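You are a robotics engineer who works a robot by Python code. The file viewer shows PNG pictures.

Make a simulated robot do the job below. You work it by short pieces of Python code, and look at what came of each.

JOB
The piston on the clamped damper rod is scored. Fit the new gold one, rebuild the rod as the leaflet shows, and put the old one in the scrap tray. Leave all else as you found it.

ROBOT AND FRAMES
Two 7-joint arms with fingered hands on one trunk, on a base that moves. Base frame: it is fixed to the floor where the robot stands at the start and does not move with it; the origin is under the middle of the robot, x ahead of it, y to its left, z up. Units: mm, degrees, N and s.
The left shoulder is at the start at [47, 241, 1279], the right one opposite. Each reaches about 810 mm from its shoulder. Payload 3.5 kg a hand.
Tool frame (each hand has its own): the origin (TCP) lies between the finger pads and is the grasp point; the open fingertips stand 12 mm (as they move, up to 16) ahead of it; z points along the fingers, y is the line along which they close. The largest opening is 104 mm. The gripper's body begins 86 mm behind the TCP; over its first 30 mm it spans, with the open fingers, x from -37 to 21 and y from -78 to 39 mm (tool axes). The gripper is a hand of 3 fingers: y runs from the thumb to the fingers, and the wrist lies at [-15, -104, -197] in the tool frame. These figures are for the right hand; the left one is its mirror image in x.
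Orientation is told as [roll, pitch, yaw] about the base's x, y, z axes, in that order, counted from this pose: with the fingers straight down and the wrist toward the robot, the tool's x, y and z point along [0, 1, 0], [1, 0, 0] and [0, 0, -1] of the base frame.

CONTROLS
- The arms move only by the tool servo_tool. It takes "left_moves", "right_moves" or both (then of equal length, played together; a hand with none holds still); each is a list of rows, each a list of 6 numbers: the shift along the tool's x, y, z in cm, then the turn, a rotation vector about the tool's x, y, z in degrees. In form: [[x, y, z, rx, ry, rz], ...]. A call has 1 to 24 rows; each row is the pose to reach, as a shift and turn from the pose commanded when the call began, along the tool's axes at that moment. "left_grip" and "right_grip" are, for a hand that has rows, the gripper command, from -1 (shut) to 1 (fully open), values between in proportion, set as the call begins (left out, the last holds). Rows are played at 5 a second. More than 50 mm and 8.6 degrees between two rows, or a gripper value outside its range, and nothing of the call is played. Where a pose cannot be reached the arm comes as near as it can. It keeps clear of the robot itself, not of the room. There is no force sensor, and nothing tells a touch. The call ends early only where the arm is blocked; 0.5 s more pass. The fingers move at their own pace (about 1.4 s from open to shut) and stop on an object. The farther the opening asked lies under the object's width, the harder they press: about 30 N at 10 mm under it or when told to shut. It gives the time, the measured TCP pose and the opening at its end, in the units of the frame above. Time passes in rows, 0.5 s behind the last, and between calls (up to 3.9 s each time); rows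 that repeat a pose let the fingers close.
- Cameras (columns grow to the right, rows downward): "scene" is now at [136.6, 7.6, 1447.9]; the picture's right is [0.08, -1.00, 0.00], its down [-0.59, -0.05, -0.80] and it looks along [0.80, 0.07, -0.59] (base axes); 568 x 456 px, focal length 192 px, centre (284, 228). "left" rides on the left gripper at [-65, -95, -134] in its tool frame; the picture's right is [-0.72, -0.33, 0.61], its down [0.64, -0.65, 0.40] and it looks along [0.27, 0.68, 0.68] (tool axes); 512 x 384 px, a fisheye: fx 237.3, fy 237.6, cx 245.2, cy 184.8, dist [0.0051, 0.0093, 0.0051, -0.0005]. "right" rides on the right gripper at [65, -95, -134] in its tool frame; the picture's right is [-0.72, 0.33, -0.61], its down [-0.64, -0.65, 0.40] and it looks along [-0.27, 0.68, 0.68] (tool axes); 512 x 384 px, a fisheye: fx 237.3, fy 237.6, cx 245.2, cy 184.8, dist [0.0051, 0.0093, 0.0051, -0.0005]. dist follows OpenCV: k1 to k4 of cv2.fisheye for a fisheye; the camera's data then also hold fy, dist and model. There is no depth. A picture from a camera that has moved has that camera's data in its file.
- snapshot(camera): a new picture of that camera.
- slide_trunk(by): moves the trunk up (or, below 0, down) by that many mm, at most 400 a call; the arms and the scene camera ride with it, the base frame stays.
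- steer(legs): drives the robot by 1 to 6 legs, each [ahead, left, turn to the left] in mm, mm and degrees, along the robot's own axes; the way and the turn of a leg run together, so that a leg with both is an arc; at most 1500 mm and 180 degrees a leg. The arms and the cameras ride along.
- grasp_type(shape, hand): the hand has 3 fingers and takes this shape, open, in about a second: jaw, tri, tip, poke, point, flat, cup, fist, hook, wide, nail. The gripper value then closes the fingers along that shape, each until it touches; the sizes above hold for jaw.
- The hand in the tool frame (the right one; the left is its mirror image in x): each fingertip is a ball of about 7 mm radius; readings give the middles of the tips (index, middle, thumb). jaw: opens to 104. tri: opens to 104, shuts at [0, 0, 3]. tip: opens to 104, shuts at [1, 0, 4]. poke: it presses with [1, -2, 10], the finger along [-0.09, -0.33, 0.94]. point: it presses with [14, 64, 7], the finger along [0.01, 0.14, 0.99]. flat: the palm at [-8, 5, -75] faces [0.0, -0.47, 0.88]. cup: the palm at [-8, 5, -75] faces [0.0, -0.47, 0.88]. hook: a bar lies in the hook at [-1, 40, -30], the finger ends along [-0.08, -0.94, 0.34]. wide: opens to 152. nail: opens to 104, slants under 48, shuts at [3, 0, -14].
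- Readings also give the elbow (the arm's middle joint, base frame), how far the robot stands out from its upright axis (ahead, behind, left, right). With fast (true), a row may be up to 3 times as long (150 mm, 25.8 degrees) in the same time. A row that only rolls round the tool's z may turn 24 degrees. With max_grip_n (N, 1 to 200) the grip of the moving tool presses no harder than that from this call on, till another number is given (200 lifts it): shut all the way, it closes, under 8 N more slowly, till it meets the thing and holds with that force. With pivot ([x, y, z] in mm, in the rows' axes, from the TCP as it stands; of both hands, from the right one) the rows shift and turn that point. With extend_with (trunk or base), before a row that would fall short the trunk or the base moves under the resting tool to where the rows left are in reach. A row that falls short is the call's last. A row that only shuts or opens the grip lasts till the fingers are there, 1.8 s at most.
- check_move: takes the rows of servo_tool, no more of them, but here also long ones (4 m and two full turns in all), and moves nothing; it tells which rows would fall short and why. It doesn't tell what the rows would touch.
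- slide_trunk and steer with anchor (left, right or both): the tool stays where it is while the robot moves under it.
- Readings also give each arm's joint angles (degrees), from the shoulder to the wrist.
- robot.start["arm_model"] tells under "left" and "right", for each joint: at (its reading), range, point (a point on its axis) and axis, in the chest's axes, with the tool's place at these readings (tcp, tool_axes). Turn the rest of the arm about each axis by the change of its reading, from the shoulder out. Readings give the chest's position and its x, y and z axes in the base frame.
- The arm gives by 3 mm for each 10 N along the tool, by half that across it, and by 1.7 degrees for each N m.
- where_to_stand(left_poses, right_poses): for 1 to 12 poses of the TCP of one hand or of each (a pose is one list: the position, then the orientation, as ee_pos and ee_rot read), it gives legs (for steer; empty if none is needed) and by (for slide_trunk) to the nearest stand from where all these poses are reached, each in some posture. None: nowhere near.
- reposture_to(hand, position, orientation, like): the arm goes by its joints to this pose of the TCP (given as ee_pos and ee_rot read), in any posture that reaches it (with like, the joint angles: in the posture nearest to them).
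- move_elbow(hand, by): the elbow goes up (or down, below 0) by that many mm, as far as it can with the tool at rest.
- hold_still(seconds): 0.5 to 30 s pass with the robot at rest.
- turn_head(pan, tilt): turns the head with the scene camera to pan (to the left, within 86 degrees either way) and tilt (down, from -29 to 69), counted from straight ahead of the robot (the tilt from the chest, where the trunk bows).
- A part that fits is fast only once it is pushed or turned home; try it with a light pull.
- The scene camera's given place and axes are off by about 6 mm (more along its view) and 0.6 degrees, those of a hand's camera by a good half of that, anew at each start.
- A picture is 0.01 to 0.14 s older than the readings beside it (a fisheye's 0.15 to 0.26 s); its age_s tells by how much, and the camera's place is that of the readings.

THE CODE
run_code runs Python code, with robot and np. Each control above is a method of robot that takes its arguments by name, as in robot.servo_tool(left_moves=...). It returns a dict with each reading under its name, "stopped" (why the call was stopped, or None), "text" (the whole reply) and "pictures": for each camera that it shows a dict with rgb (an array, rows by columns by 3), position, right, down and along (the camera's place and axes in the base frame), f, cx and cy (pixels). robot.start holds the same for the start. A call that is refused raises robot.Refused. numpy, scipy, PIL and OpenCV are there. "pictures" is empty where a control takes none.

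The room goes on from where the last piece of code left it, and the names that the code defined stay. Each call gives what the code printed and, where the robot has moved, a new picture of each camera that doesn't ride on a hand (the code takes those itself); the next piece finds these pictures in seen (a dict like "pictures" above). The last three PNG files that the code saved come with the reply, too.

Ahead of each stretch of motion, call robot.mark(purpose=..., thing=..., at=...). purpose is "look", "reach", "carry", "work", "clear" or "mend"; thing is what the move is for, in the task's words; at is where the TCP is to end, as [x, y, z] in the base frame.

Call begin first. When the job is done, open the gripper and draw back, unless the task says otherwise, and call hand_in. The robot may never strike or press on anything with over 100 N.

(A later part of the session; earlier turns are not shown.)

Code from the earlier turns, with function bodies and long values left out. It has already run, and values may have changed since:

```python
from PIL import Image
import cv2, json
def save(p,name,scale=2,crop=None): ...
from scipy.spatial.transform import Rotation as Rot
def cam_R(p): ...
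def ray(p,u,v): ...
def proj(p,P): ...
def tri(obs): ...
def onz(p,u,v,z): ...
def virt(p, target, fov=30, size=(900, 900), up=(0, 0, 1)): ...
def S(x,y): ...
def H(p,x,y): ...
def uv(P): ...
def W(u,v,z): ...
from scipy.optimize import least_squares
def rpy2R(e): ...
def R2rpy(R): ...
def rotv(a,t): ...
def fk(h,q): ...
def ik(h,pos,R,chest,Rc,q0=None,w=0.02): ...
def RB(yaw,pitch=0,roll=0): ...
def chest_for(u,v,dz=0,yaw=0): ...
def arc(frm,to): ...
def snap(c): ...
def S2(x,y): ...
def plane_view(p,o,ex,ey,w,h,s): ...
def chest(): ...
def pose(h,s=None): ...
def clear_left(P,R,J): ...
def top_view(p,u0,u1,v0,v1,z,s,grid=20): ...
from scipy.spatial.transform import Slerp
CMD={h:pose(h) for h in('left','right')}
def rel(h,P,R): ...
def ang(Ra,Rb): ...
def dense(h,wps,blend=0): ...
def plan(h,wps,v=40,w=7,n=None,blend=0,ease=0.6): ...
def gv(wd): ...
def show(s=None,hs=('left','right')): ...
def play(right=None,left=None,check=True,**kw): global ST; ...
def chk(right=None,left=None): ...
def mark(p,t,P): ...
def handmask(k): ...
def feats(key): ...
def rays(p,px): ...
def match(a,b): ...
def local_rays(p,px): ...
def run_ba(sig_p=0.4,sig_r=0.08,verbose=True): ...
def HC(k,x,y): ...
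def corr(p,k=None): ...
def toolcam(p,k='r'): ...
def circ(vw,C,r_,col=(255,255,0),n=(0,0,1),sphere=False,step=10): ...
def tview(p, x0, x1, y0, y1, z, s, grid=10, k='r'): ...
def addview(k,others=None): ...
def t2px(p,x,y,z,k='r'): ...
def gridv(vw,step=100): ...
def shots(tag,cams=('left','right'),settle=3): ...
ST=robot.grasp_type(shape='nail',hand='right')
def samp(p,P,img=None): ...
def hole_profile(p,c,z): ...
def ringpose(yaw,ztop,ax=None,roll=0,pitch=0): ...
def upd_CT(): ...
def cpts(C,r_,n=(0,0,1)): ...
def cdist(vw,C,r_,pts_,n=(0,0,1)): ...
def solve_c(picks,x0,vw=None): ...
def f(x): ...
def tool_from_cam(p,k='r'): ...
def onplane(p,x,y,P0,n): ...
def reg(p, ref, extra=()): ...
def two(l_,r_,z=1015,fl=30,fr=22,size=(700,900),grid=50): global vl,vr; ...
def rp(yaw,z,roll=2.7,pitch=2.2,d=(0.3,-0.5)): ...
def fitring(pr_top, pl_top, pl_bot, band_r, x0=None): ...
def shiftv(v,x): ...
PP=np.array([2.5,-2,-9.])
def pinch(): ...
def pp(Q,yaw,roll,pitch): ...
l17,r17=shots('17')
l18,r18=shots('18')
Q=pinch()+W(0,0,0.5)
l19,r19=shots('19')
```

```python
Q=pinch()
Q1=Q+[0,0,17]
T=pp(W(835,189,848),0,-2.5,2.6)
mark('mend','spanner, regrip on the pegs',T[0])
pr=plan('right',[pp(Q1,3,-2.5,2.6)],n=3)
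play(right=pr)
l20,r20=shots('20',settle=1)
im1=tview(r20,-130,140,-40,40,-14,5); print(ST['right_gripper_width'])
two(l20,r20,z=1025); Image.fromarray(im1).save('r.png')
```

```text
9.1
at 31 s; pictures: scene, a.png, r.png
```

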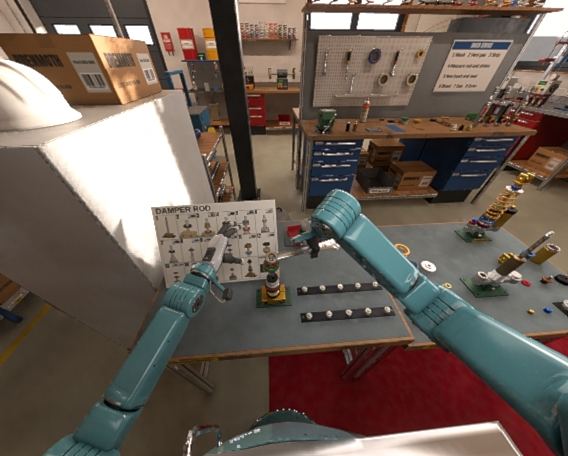

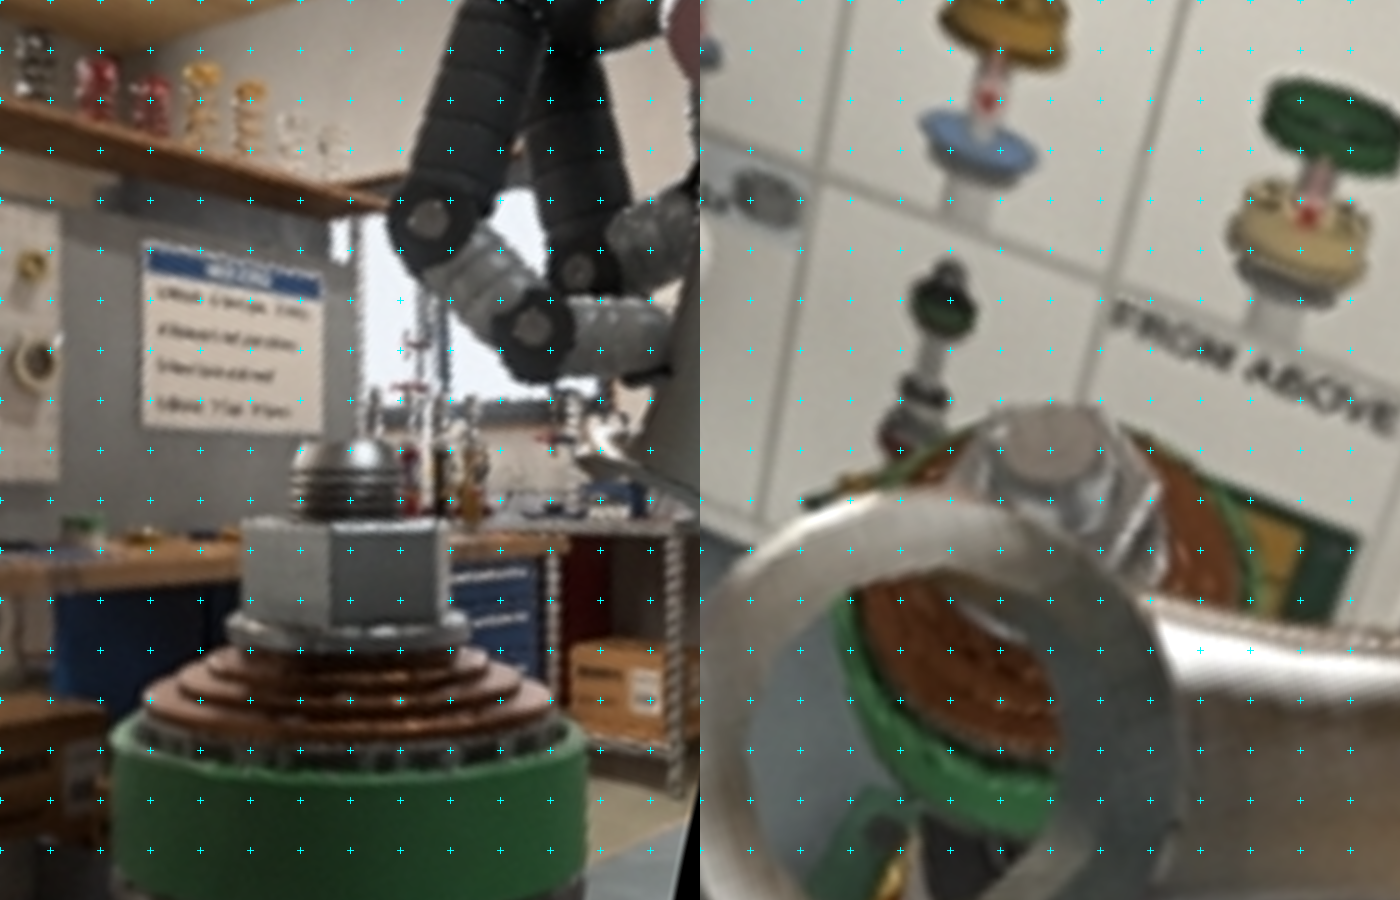

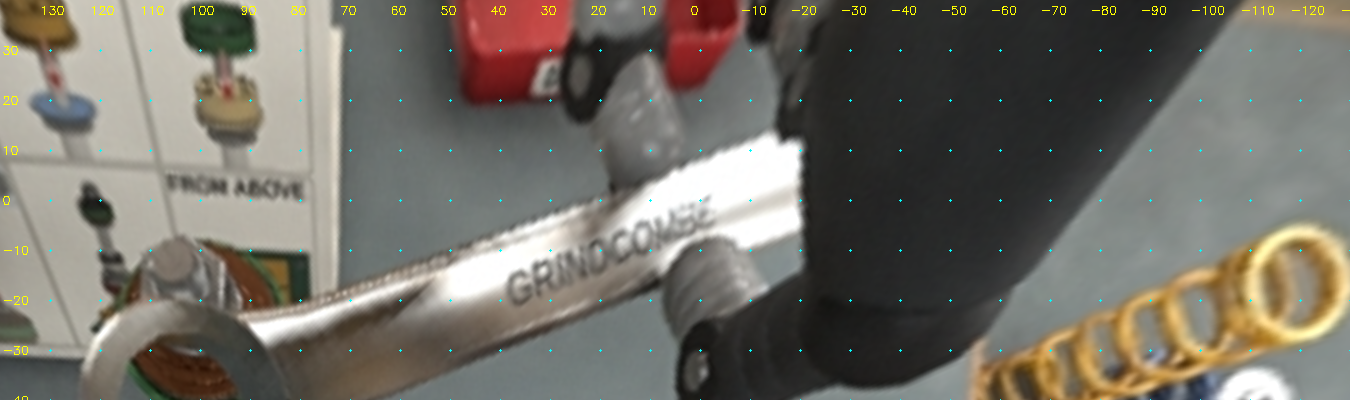

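```python
l21,r21=shots('21',settle=0); save(r21,'r.png'); save(l21,'l.png'); save(seen['scene'],'a.png',6,(230,200,400,330)); print(ST['right_fingertips'])
```

```text
[[8.5, 10.1, -15.1], [-8.8, -2.1, -57.5], [-0.1, -15.2, -13.1]]
at 31 s; pictures: r.png, l.png, a.png
```

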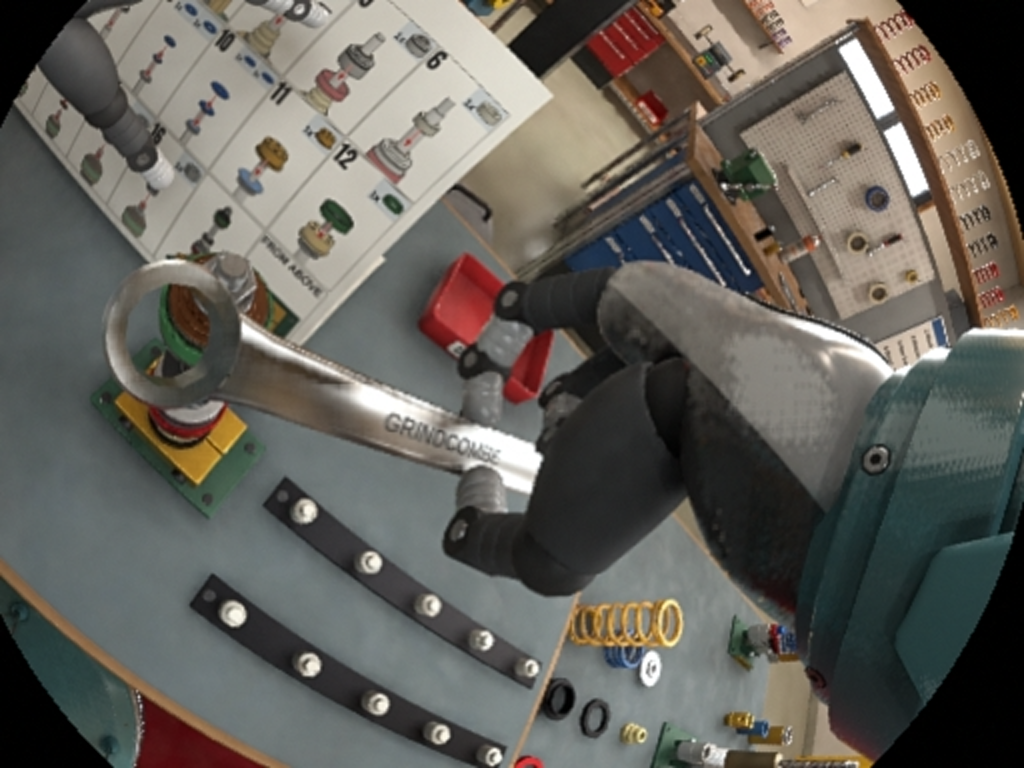

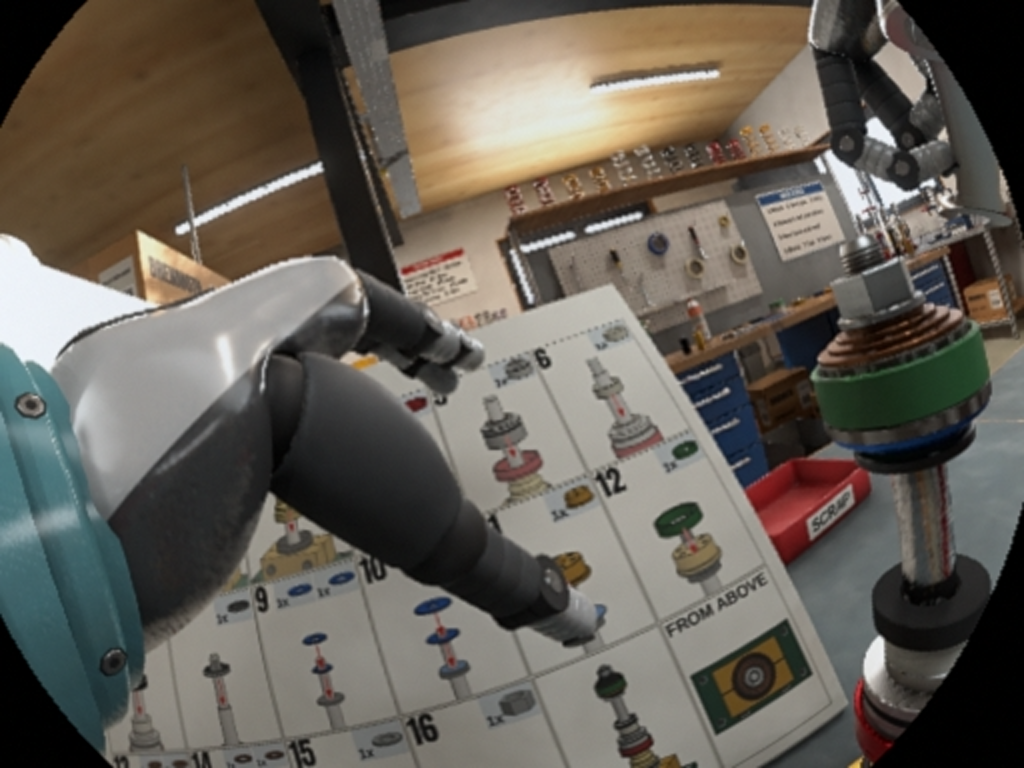

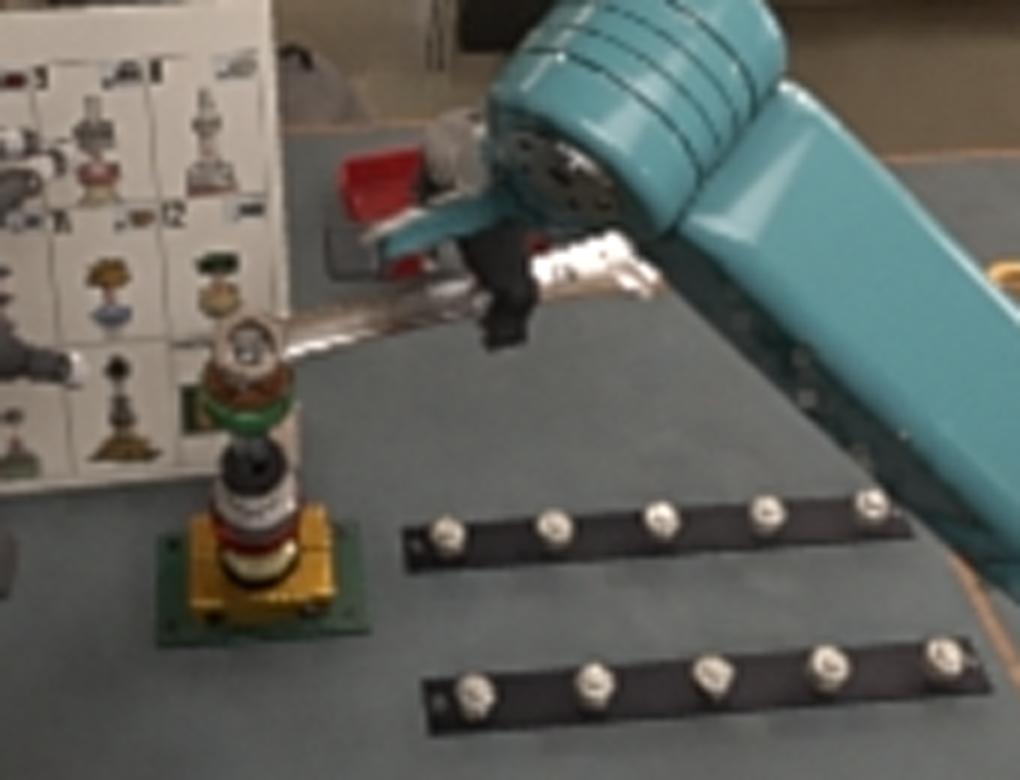

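```python
a=cv2.cvtColor(r20['rgb'],cv2.COLOR_RGB2GRAY); b=cv2.cvtColor(r21['rgb'],cv2.COLOR_RGB2GRAY)
p0=np.array([[[87,132]],[[54,165]],[[200,213]],[[237,182]],[[228,265]]],np.float32)
p1,ok,_=cv2.calcOpticalFlowPyrLK(a,b,p0,None,winSize=(21,21)); print((p1-p0).reshape(-1,2).round(2).tolist())
tc=toolcam(r21); vt=virt(tc,[80,-20,-14],50,(1400,800),up=(0,1,0)); Image.fromarray(gridv(vt,50)).save('a.png')
```

```text
[[-0.05000000074505806, -0.029999999329447746], [0.009999999776482582, 0.23000000417232513], [0.009999999776482582, -0.09000000357627869], [0.009999999776482582, 0.009999999776482582], [-0.05999999865889549, 0.009999999776482582]]
at 31 s; pictures: a.png
```

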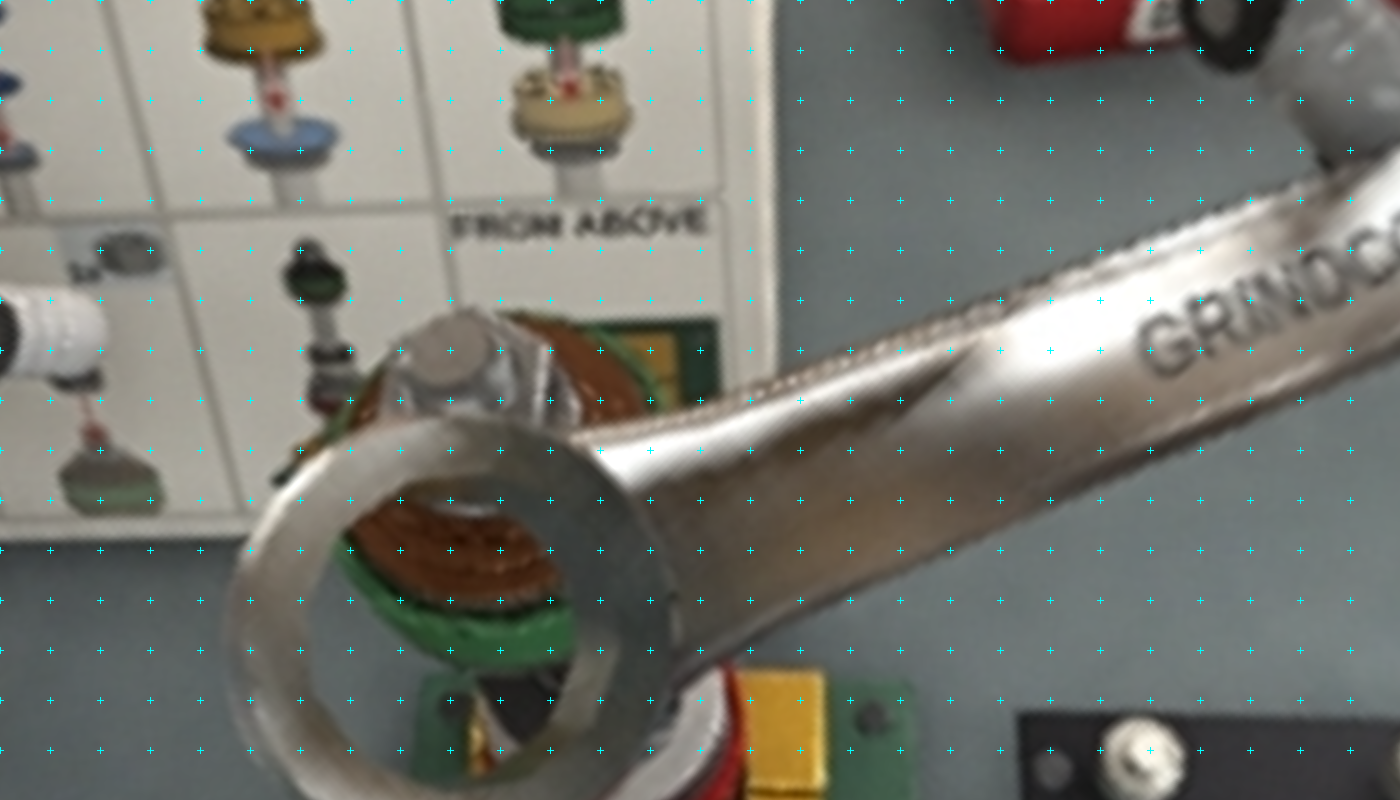

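```python
def sp_frame(x):
    M=Rot.from_rotvec(x[3:6],degrees=True).as_matrix(); return np.array(x[:3]),M   # origin ring centre (mid), x toward ring end, z = down side
def linedist(vw,A,B,q):
    a,b=proj(vw,A),proj(vw,B); t=(b-a)/np.linalg.norm(b-a); d=np.array(q)-a; return t[0]*d[1]-t[1]*d[0]
def f(x):
    C,M=sp_frame(x); n=M[:,2]; top=C-n*5.6; bot=C+n*5.6
    r_=np.r_[cdist(vt,top,15.5,[('L',226),('T',417),(250,525),(330,445),(590,465),(660,560),(672,650),(260,760)],n)*np.array([1,1,1,1,1,1,1,1]),
      cdist(vt,top,11.0,[('L',306),('T',476),(345,530),(340,735),(540,500),(620,620),(570,745)],n),
      cdist(vt,bot,11.0,[(575,620),(540,540),(540,725)],n)*np.array([.5,.5,.5])]
    r2_=[linedist(vt,C+M@[-30,8,0],C+M@[-95,8.6,0],q) for q in((800,378),(1250,195))]+[linedist(vt,C+M@[-30,-8,0],C+M@[-95,-8.6,0],q) for q in((850,580),(1350,365))]
    pin=(C+M@[-109,0,0]-[4,-2.5,-10])*[3,3,3]
    return np.r_[r_,r2_,pin]
s=least_squares(f,[96,-45,-45,-25,20,-25],loss='soft_l1',f_scale=4); print(s.x,s.fun.round(0)); Cs,Ms=sp_frame(s.x); print(Ms.round(2).tolist())
v2=dict(vt); v2['rgb']=vt['rgb'].copy()
for z_ in(-5.6,5.6):
    for r_ in(15.5,11): circ(v2,Cs+Ms[:,2]*z_,r_,n=Ms[:,2],step=4,col=(255,255,0) if z_<0 else (255,0,0))
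save(v2,'a.png',1)
Rlev=RB(0)@Ms.T; print('hand rpy for level',R2rpy(Rlev)+[0,0,30.2])
for P in(W(835,189,830),W(738,189,830)):
    q,e,J=ik('right',P,Rlev,*chest(),q0=ST['right_joint angles']); print(q,e)
```

```text
[ 95.6 -52.4 -36.3 -26.1  20.9 -24.3] [ 2. -4. -9. -6.  4.  1.  1.  0. -8.  0.  4.  8.  1. -7. -0.  1.  0.  3.
 -3. -7.  3.  5. -3.  3. -0.]
[[0.85, 0.31, 0.43], [-0.47, 0.81, 0.34], [-0.24, -0.49, 0.84]]
hand rpy for level [-27.   20.1 -29.9]
[ 44.1  19.7 -45.9  68.1  12.2 -97.3  45.4] 0.010488494278404037
[  29.2   29.5  -44.6   96.3   11.8 -107.7   53.1] 0.0020583245276907434
at 31 s; pictures: a.png
```

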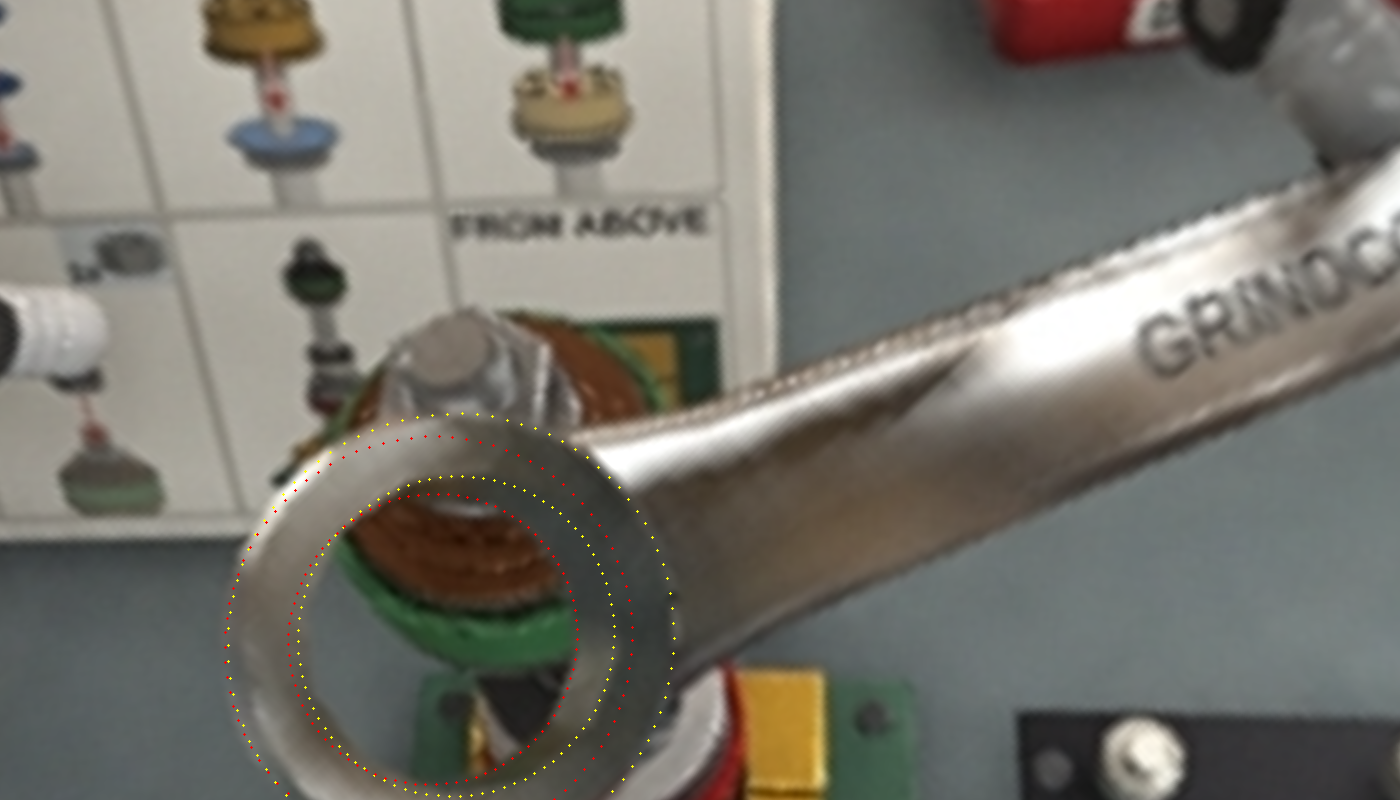

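```python
def sp_pose(Cw,yaw=0):   # hand pose for ring centre at Cw with the spanner level
    R=RB(yaw)@Ms.T; return (Cw-R@Cs,R)
T=sp_pose(W(834.5,299.5,846))
P0,R0c=CMD['right']
mid=(W(835,265,985),Slerp([0,1],Rot.from_matrix([R0c,T[1]]))(0.4).as_matrix())
mark('mend','spanner, regrip on the pegs',T[0])
pr=plan('right',[mid,T],v=30,w=5,blend=40,ease=0.9); print(len(pr))
play(right=pr); show(hs=['right']); print(ST['right_fingertips'])
r22,=shots('22',['right']); save(r22,'r.png')
Image.fromarray(top_view(corr(r22),780,890,90,380,850,4.5,10)).save('a.png')
```

```text
14
right uvz [828.7 183.7 837.5] rpy [-26.9  19.9 -29.8] err [-1.1 -1.2 -0.9] 0.2deg w 0.2 q [43, 21, -44, 72, 12, -99, 45]
t 34.4 stopped None chest [ 370.7  471.7 1279.8]
[[5.7, 2.5, -14.7], [-8.8, -2.1, -57.5], [3.4, -6.3, -17.3]]
at 35 s; pictures: scene, r.png, a.png
```

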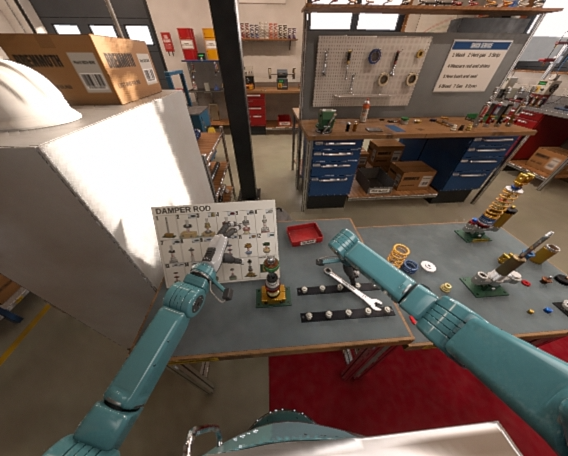

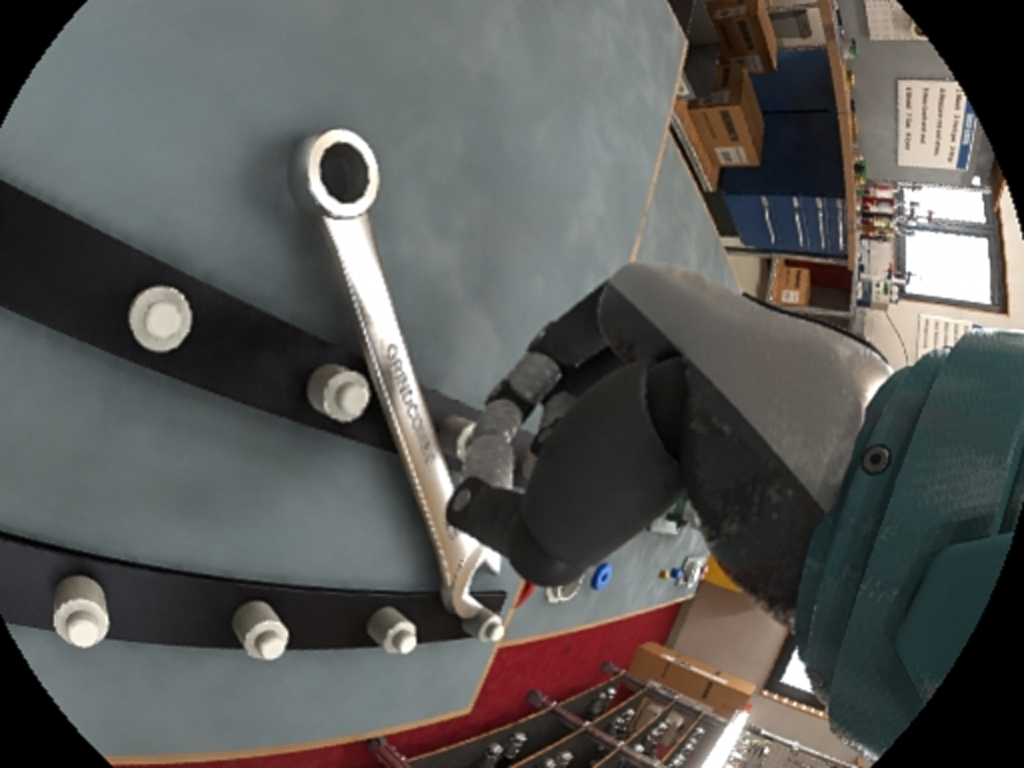

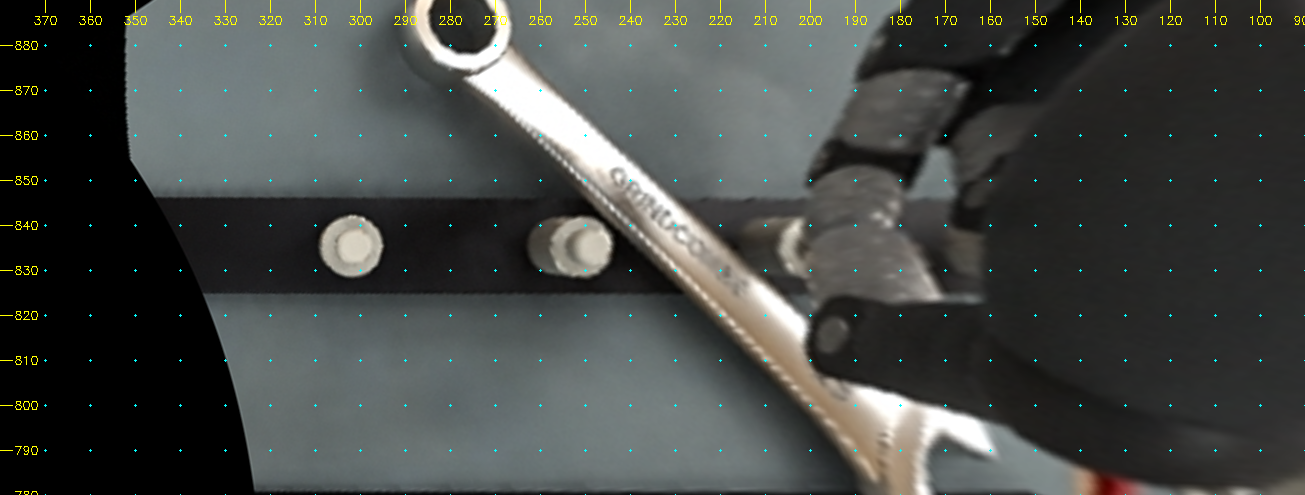

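```python
Image.fromarray(top_view(corr(r22),710,930,70,330,807,5,10)).save('a.png')
Image.fromarray(top_view(corr(seen['scene'],'s'),710,930,70,330,807,4,10)).save('l.png')
save(virt(corr(r22),W(755,115,805),24,(900,700)),'r.png',1); print(uv(r22['position']))
```

```text
[836.1 315.9 955.4]
at 35 s; pictures: a.png, l.png, r.png
```

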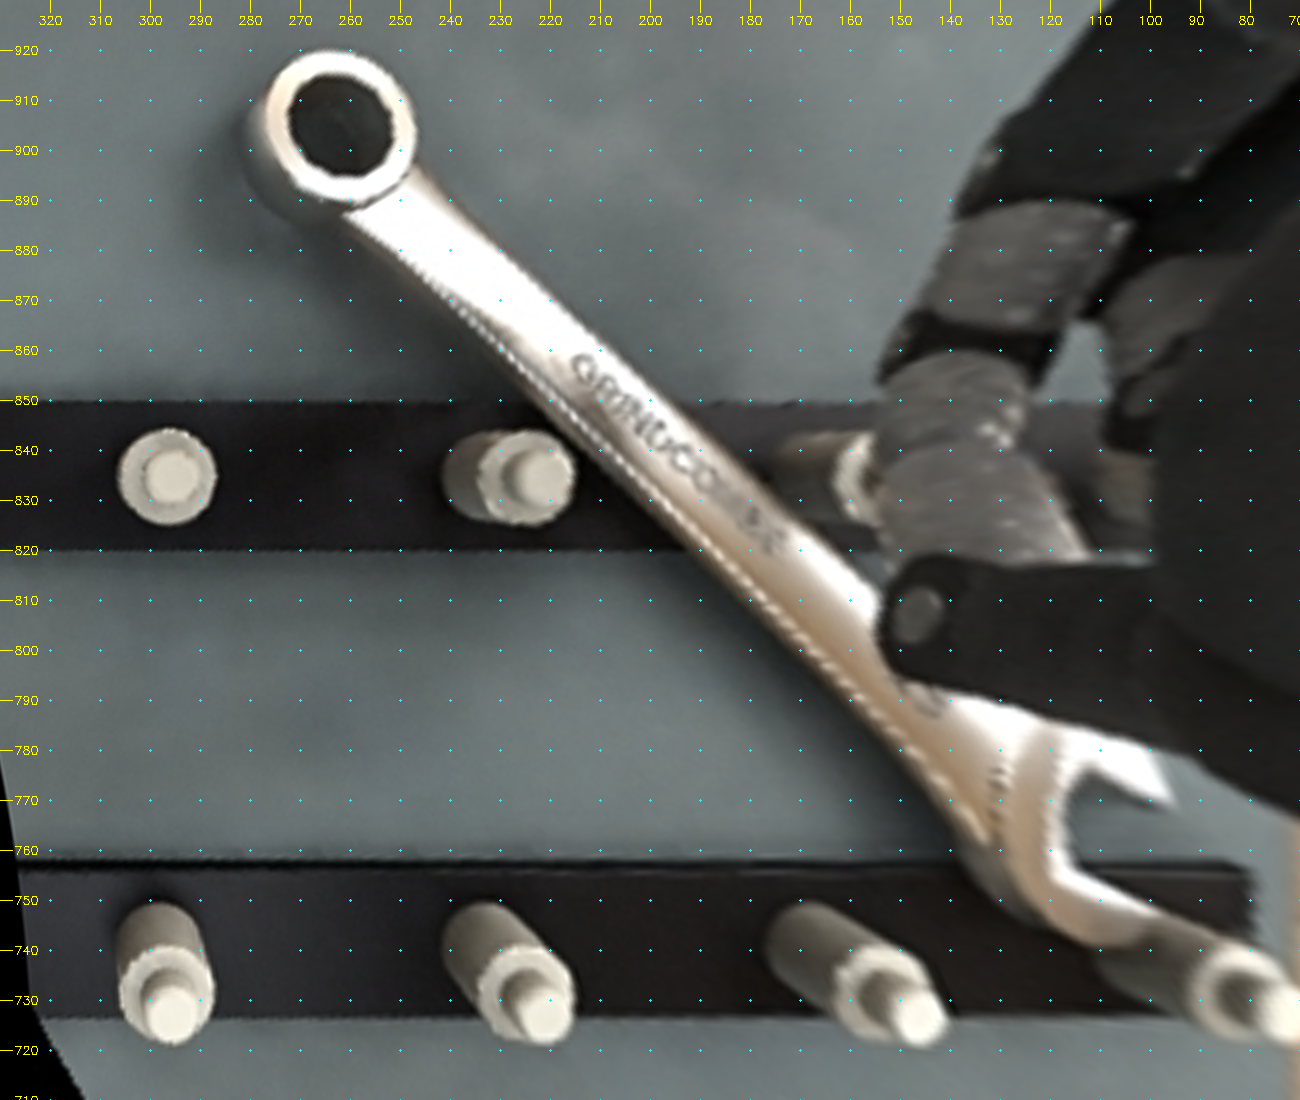

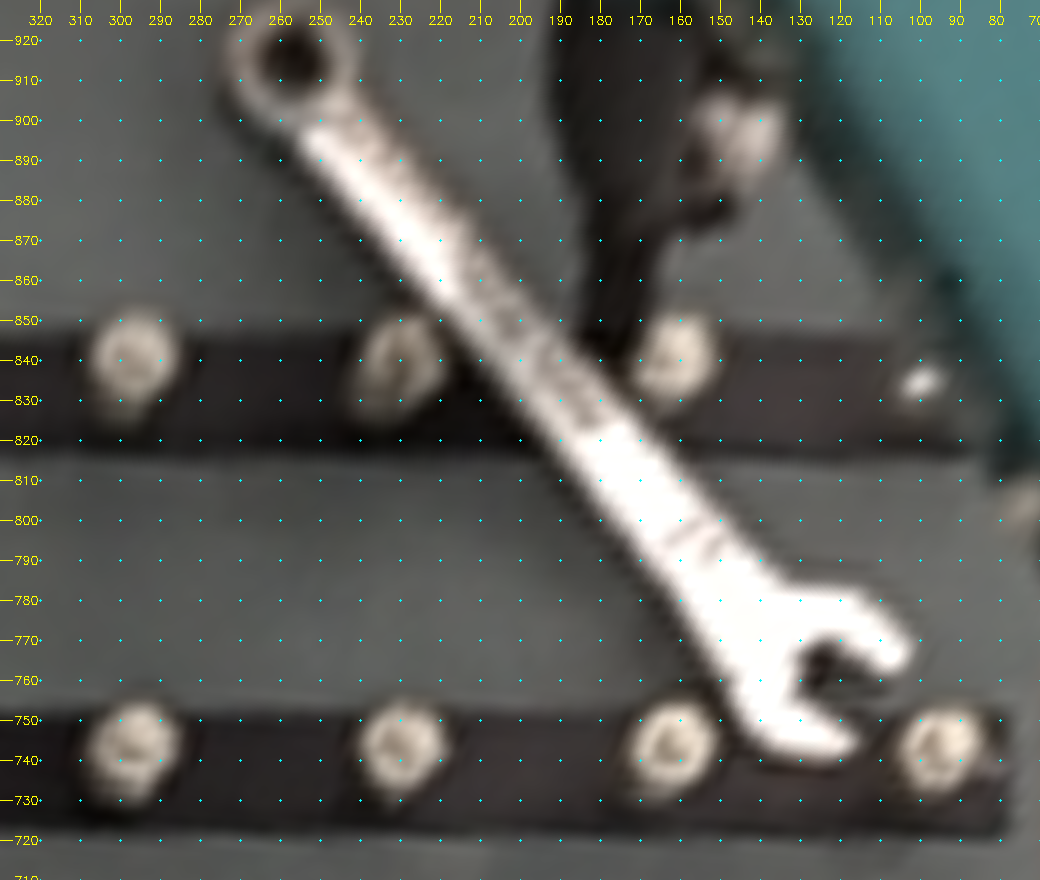

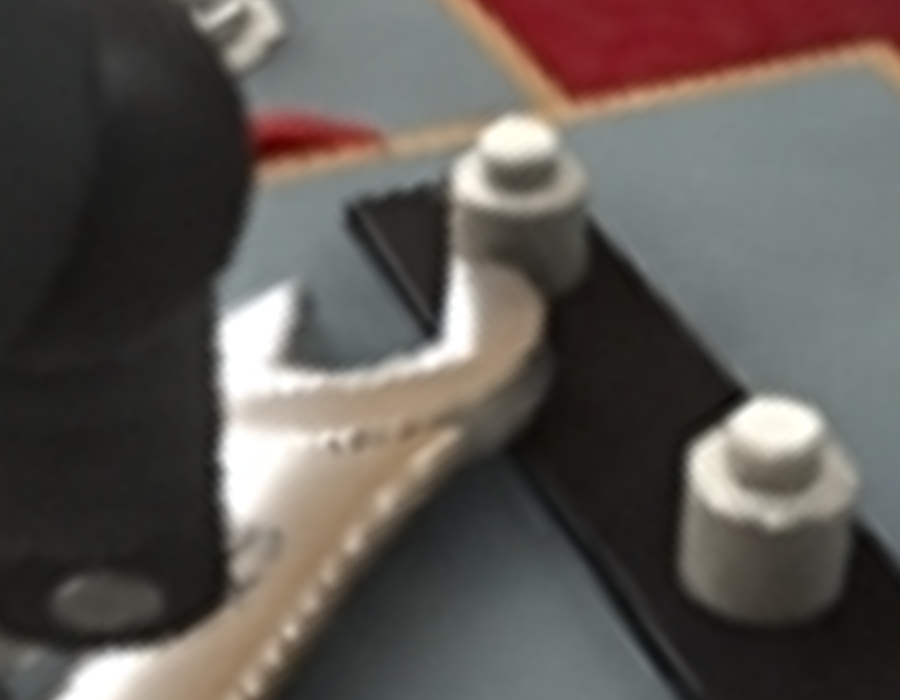

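```python
Rg=RB(-45); G=W(795.4,159.3,0)
mark('mend','spanner',G+[0,0,811])
play(right=plan('right',[(G+[0,0,856],Rg)],w=7.5),right_grip=gv(60),max_grip_n=200)
ST=robot.grasp_type(shape='jaw',hand='right')
play(right=plan('right',[(G+[0,0,842],Rg)],n=6),right_grip=gv(27)); show(hs=['right']); print(ST['right_fingertips'])
r23,=shots('23',['right']); save(r23,'r.png')
Image.fromarray(top_view(corr(r23),730,930,90,290,808,5.5,10)).save('a.png')
```

```text
right uvz [795.6 158.2 843.6] rpy [  0.    0.1 -44.9] err [ 0.2 -1.1  1.6] 0.1deg w 27.5 q [18, 35, -33, 105, 0, -89, 79]
t 39.3 stopped None chest [ 370.9  471.9 1279.4]
[[5.5, 19.8, 4.3], [-11.1, 20.3, 4.6], [0.1, -23.1, 3.6]]
at 39 s; pictures: scene, r.png, a.png
```

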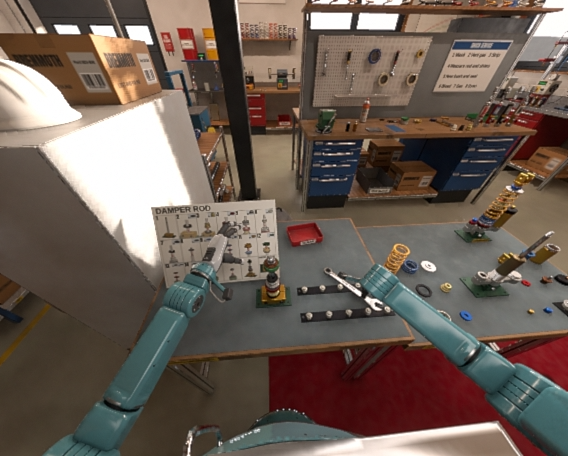

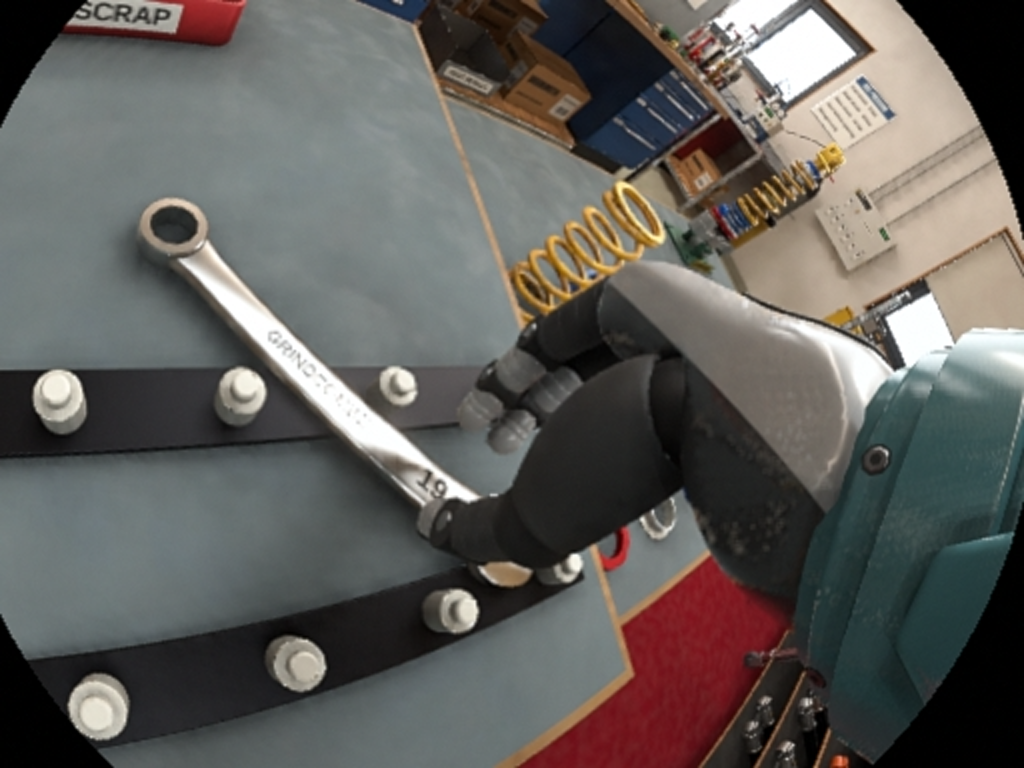

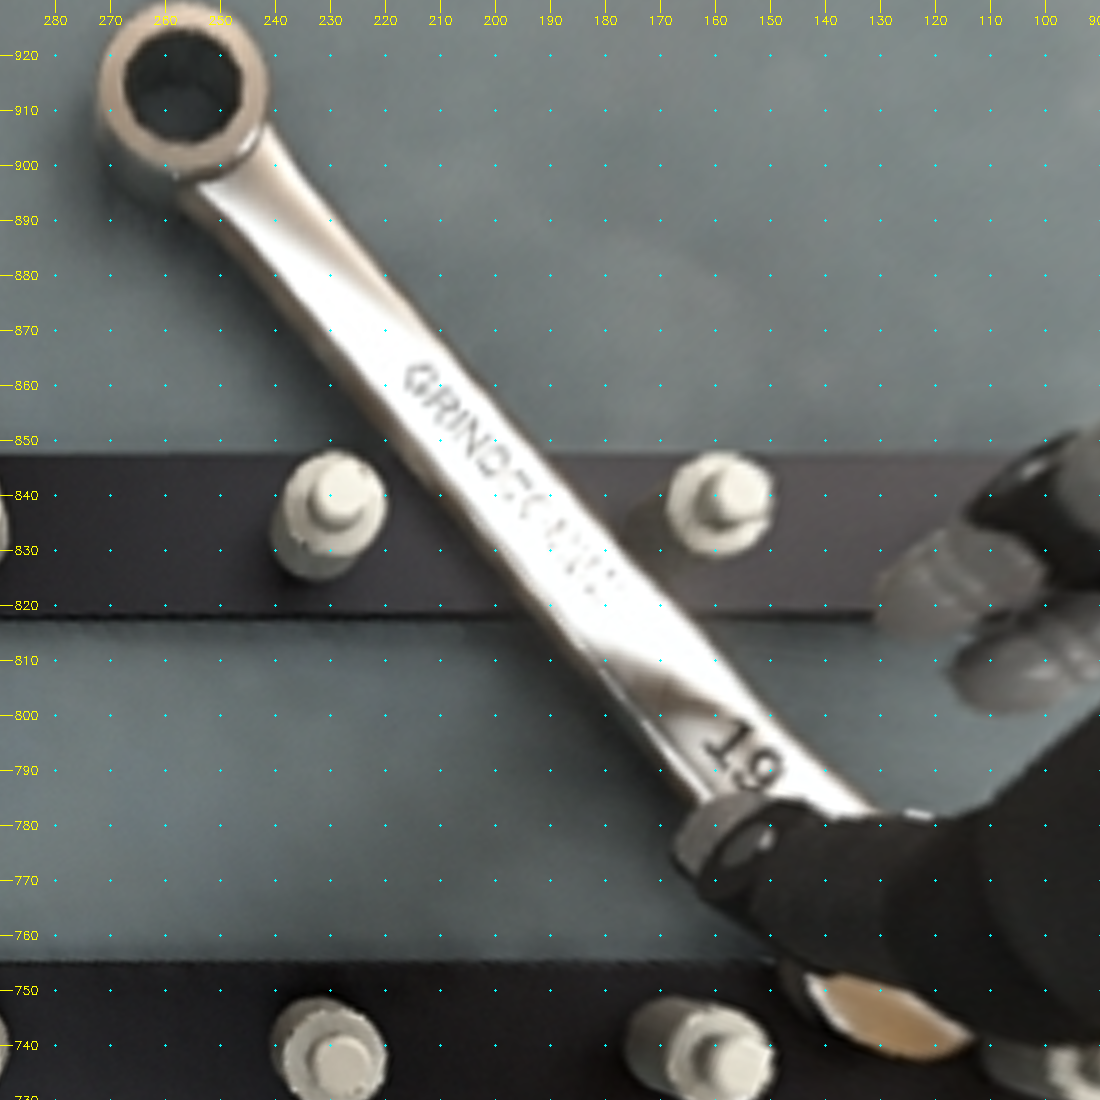

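```python
Rg=RB(-49.7,-0.5); G=W(796.5,160.5,0)
play(right=plan('right',[(G+[0,0,826],Rg),(G+[0,0,811],Rg)],n=5,blend=5)); show(hs=['right']); print(ST['right_fingertips'])
r24,=shots('24',['right']); save(r24,'r.png')
Image.fromarray(tview(r24,-30,170,-40,40,3,7)).save('a.png')
```

```text
right uvz [795.5 159.5 812.9] rpy [  0.1  -0.4 -49.6] err [-1.  -1.   1.9] 0.2deg w 26.7 q [18, 32, -35, 98, -4, -87, 84]
t 40.6 stopped None chest [ 370.7  472.  1281.9]
[[5.5, 19.8, 4.3], [-11.9, 21.6, 4.1], [-0.5, -20.8, 2.5]]
at 41 s; pictures: scene, r.png, a.png
```

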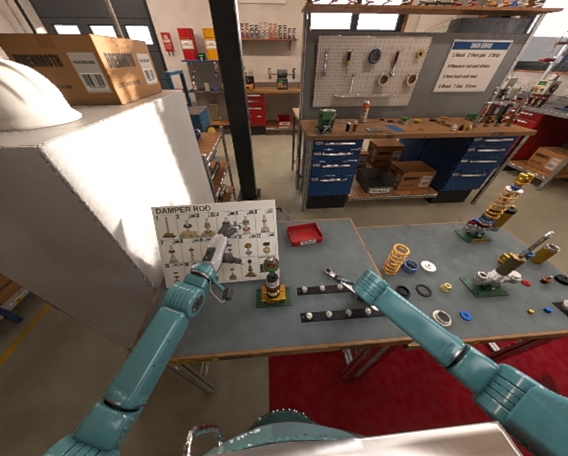

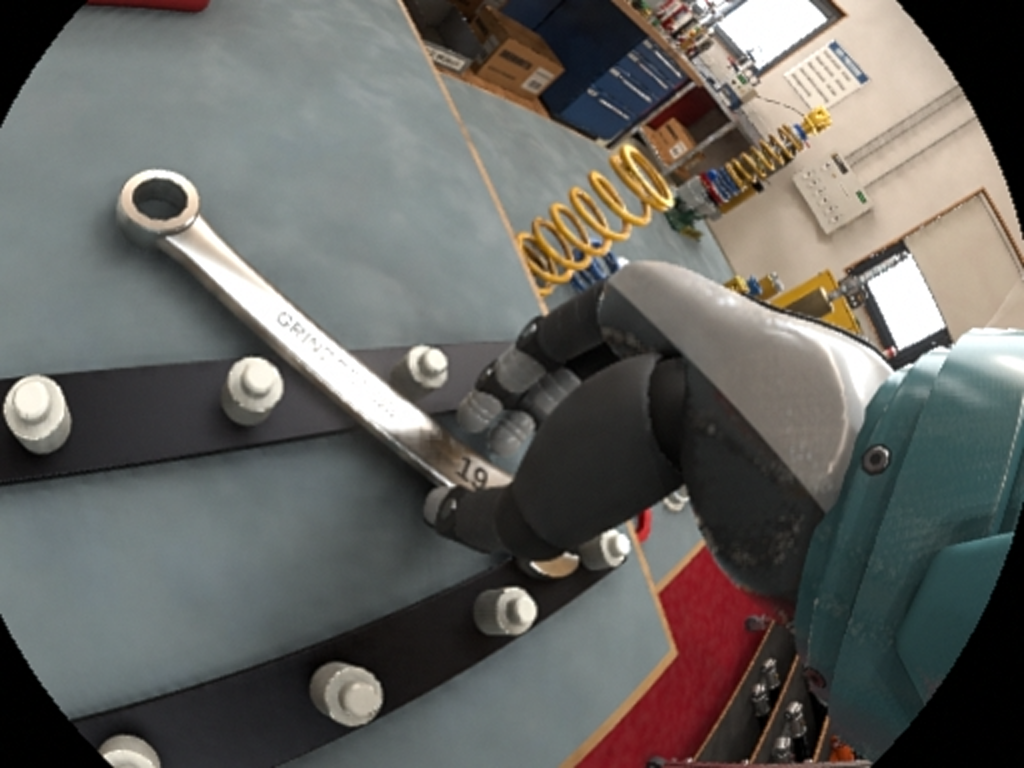

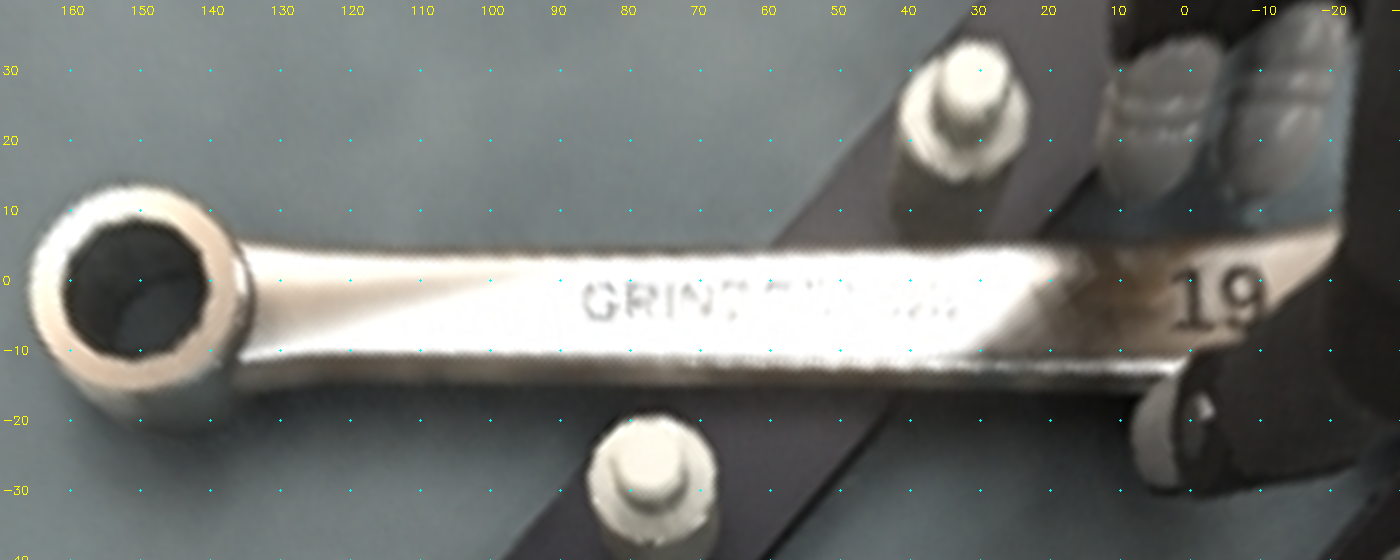

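```python
T=(G+[0,0,810.5]+Rg@np.array([0,-2,0]),Rg)
play(right=[T]*5,right_grip=-1,max_grip_n=25); show(hs=['right']); print(ST['right_fingertips'])
mark('carry','spanner',T[0]+[0,0,14])
play(right=plan('right',[(T[0]+[0,0,14],Rg)],n=3)); show(hs=['right']); print(ST['right_fingertips'])
r25,=shots('25',['right']); save(r25,'r.png')
Image.fromarray(tview(r25,-30,170,-40,40,3,7)).save('a.png')
```

```text
right uvz [794.4 161.9 811.4] rpy [ -0.   -0.3 -49.9] err [-0.8 -0.2  0.9] 0.3deg w 16.9 q [18, 31, -35, 98, -4, -88, 84]
t 41.9 stopped None chest [ 370.8  472.2 1281.9]
[[6.3, 14.9, 3.0], [-10.8, 14.5, 4.2], [0.3, -16.5, 3.0]]
right uvz [793.9 160.9 825.2] rpy [ -0.2  -0.5 -50. ] err [-1.3 -1.1  0.7] 0.4deg w 16.9 q [18, 32, -34, 101, -4, -90, 84]
t 42.8 stopped None chest [ 371.1  471.8 1281.9]
[[6.3, 14.9, 3.0], [-11.0, 14.9, 3.6], [0.3, -16.5, 3.0]]
at 43 s; pictures: scene, r.png, a.png
```

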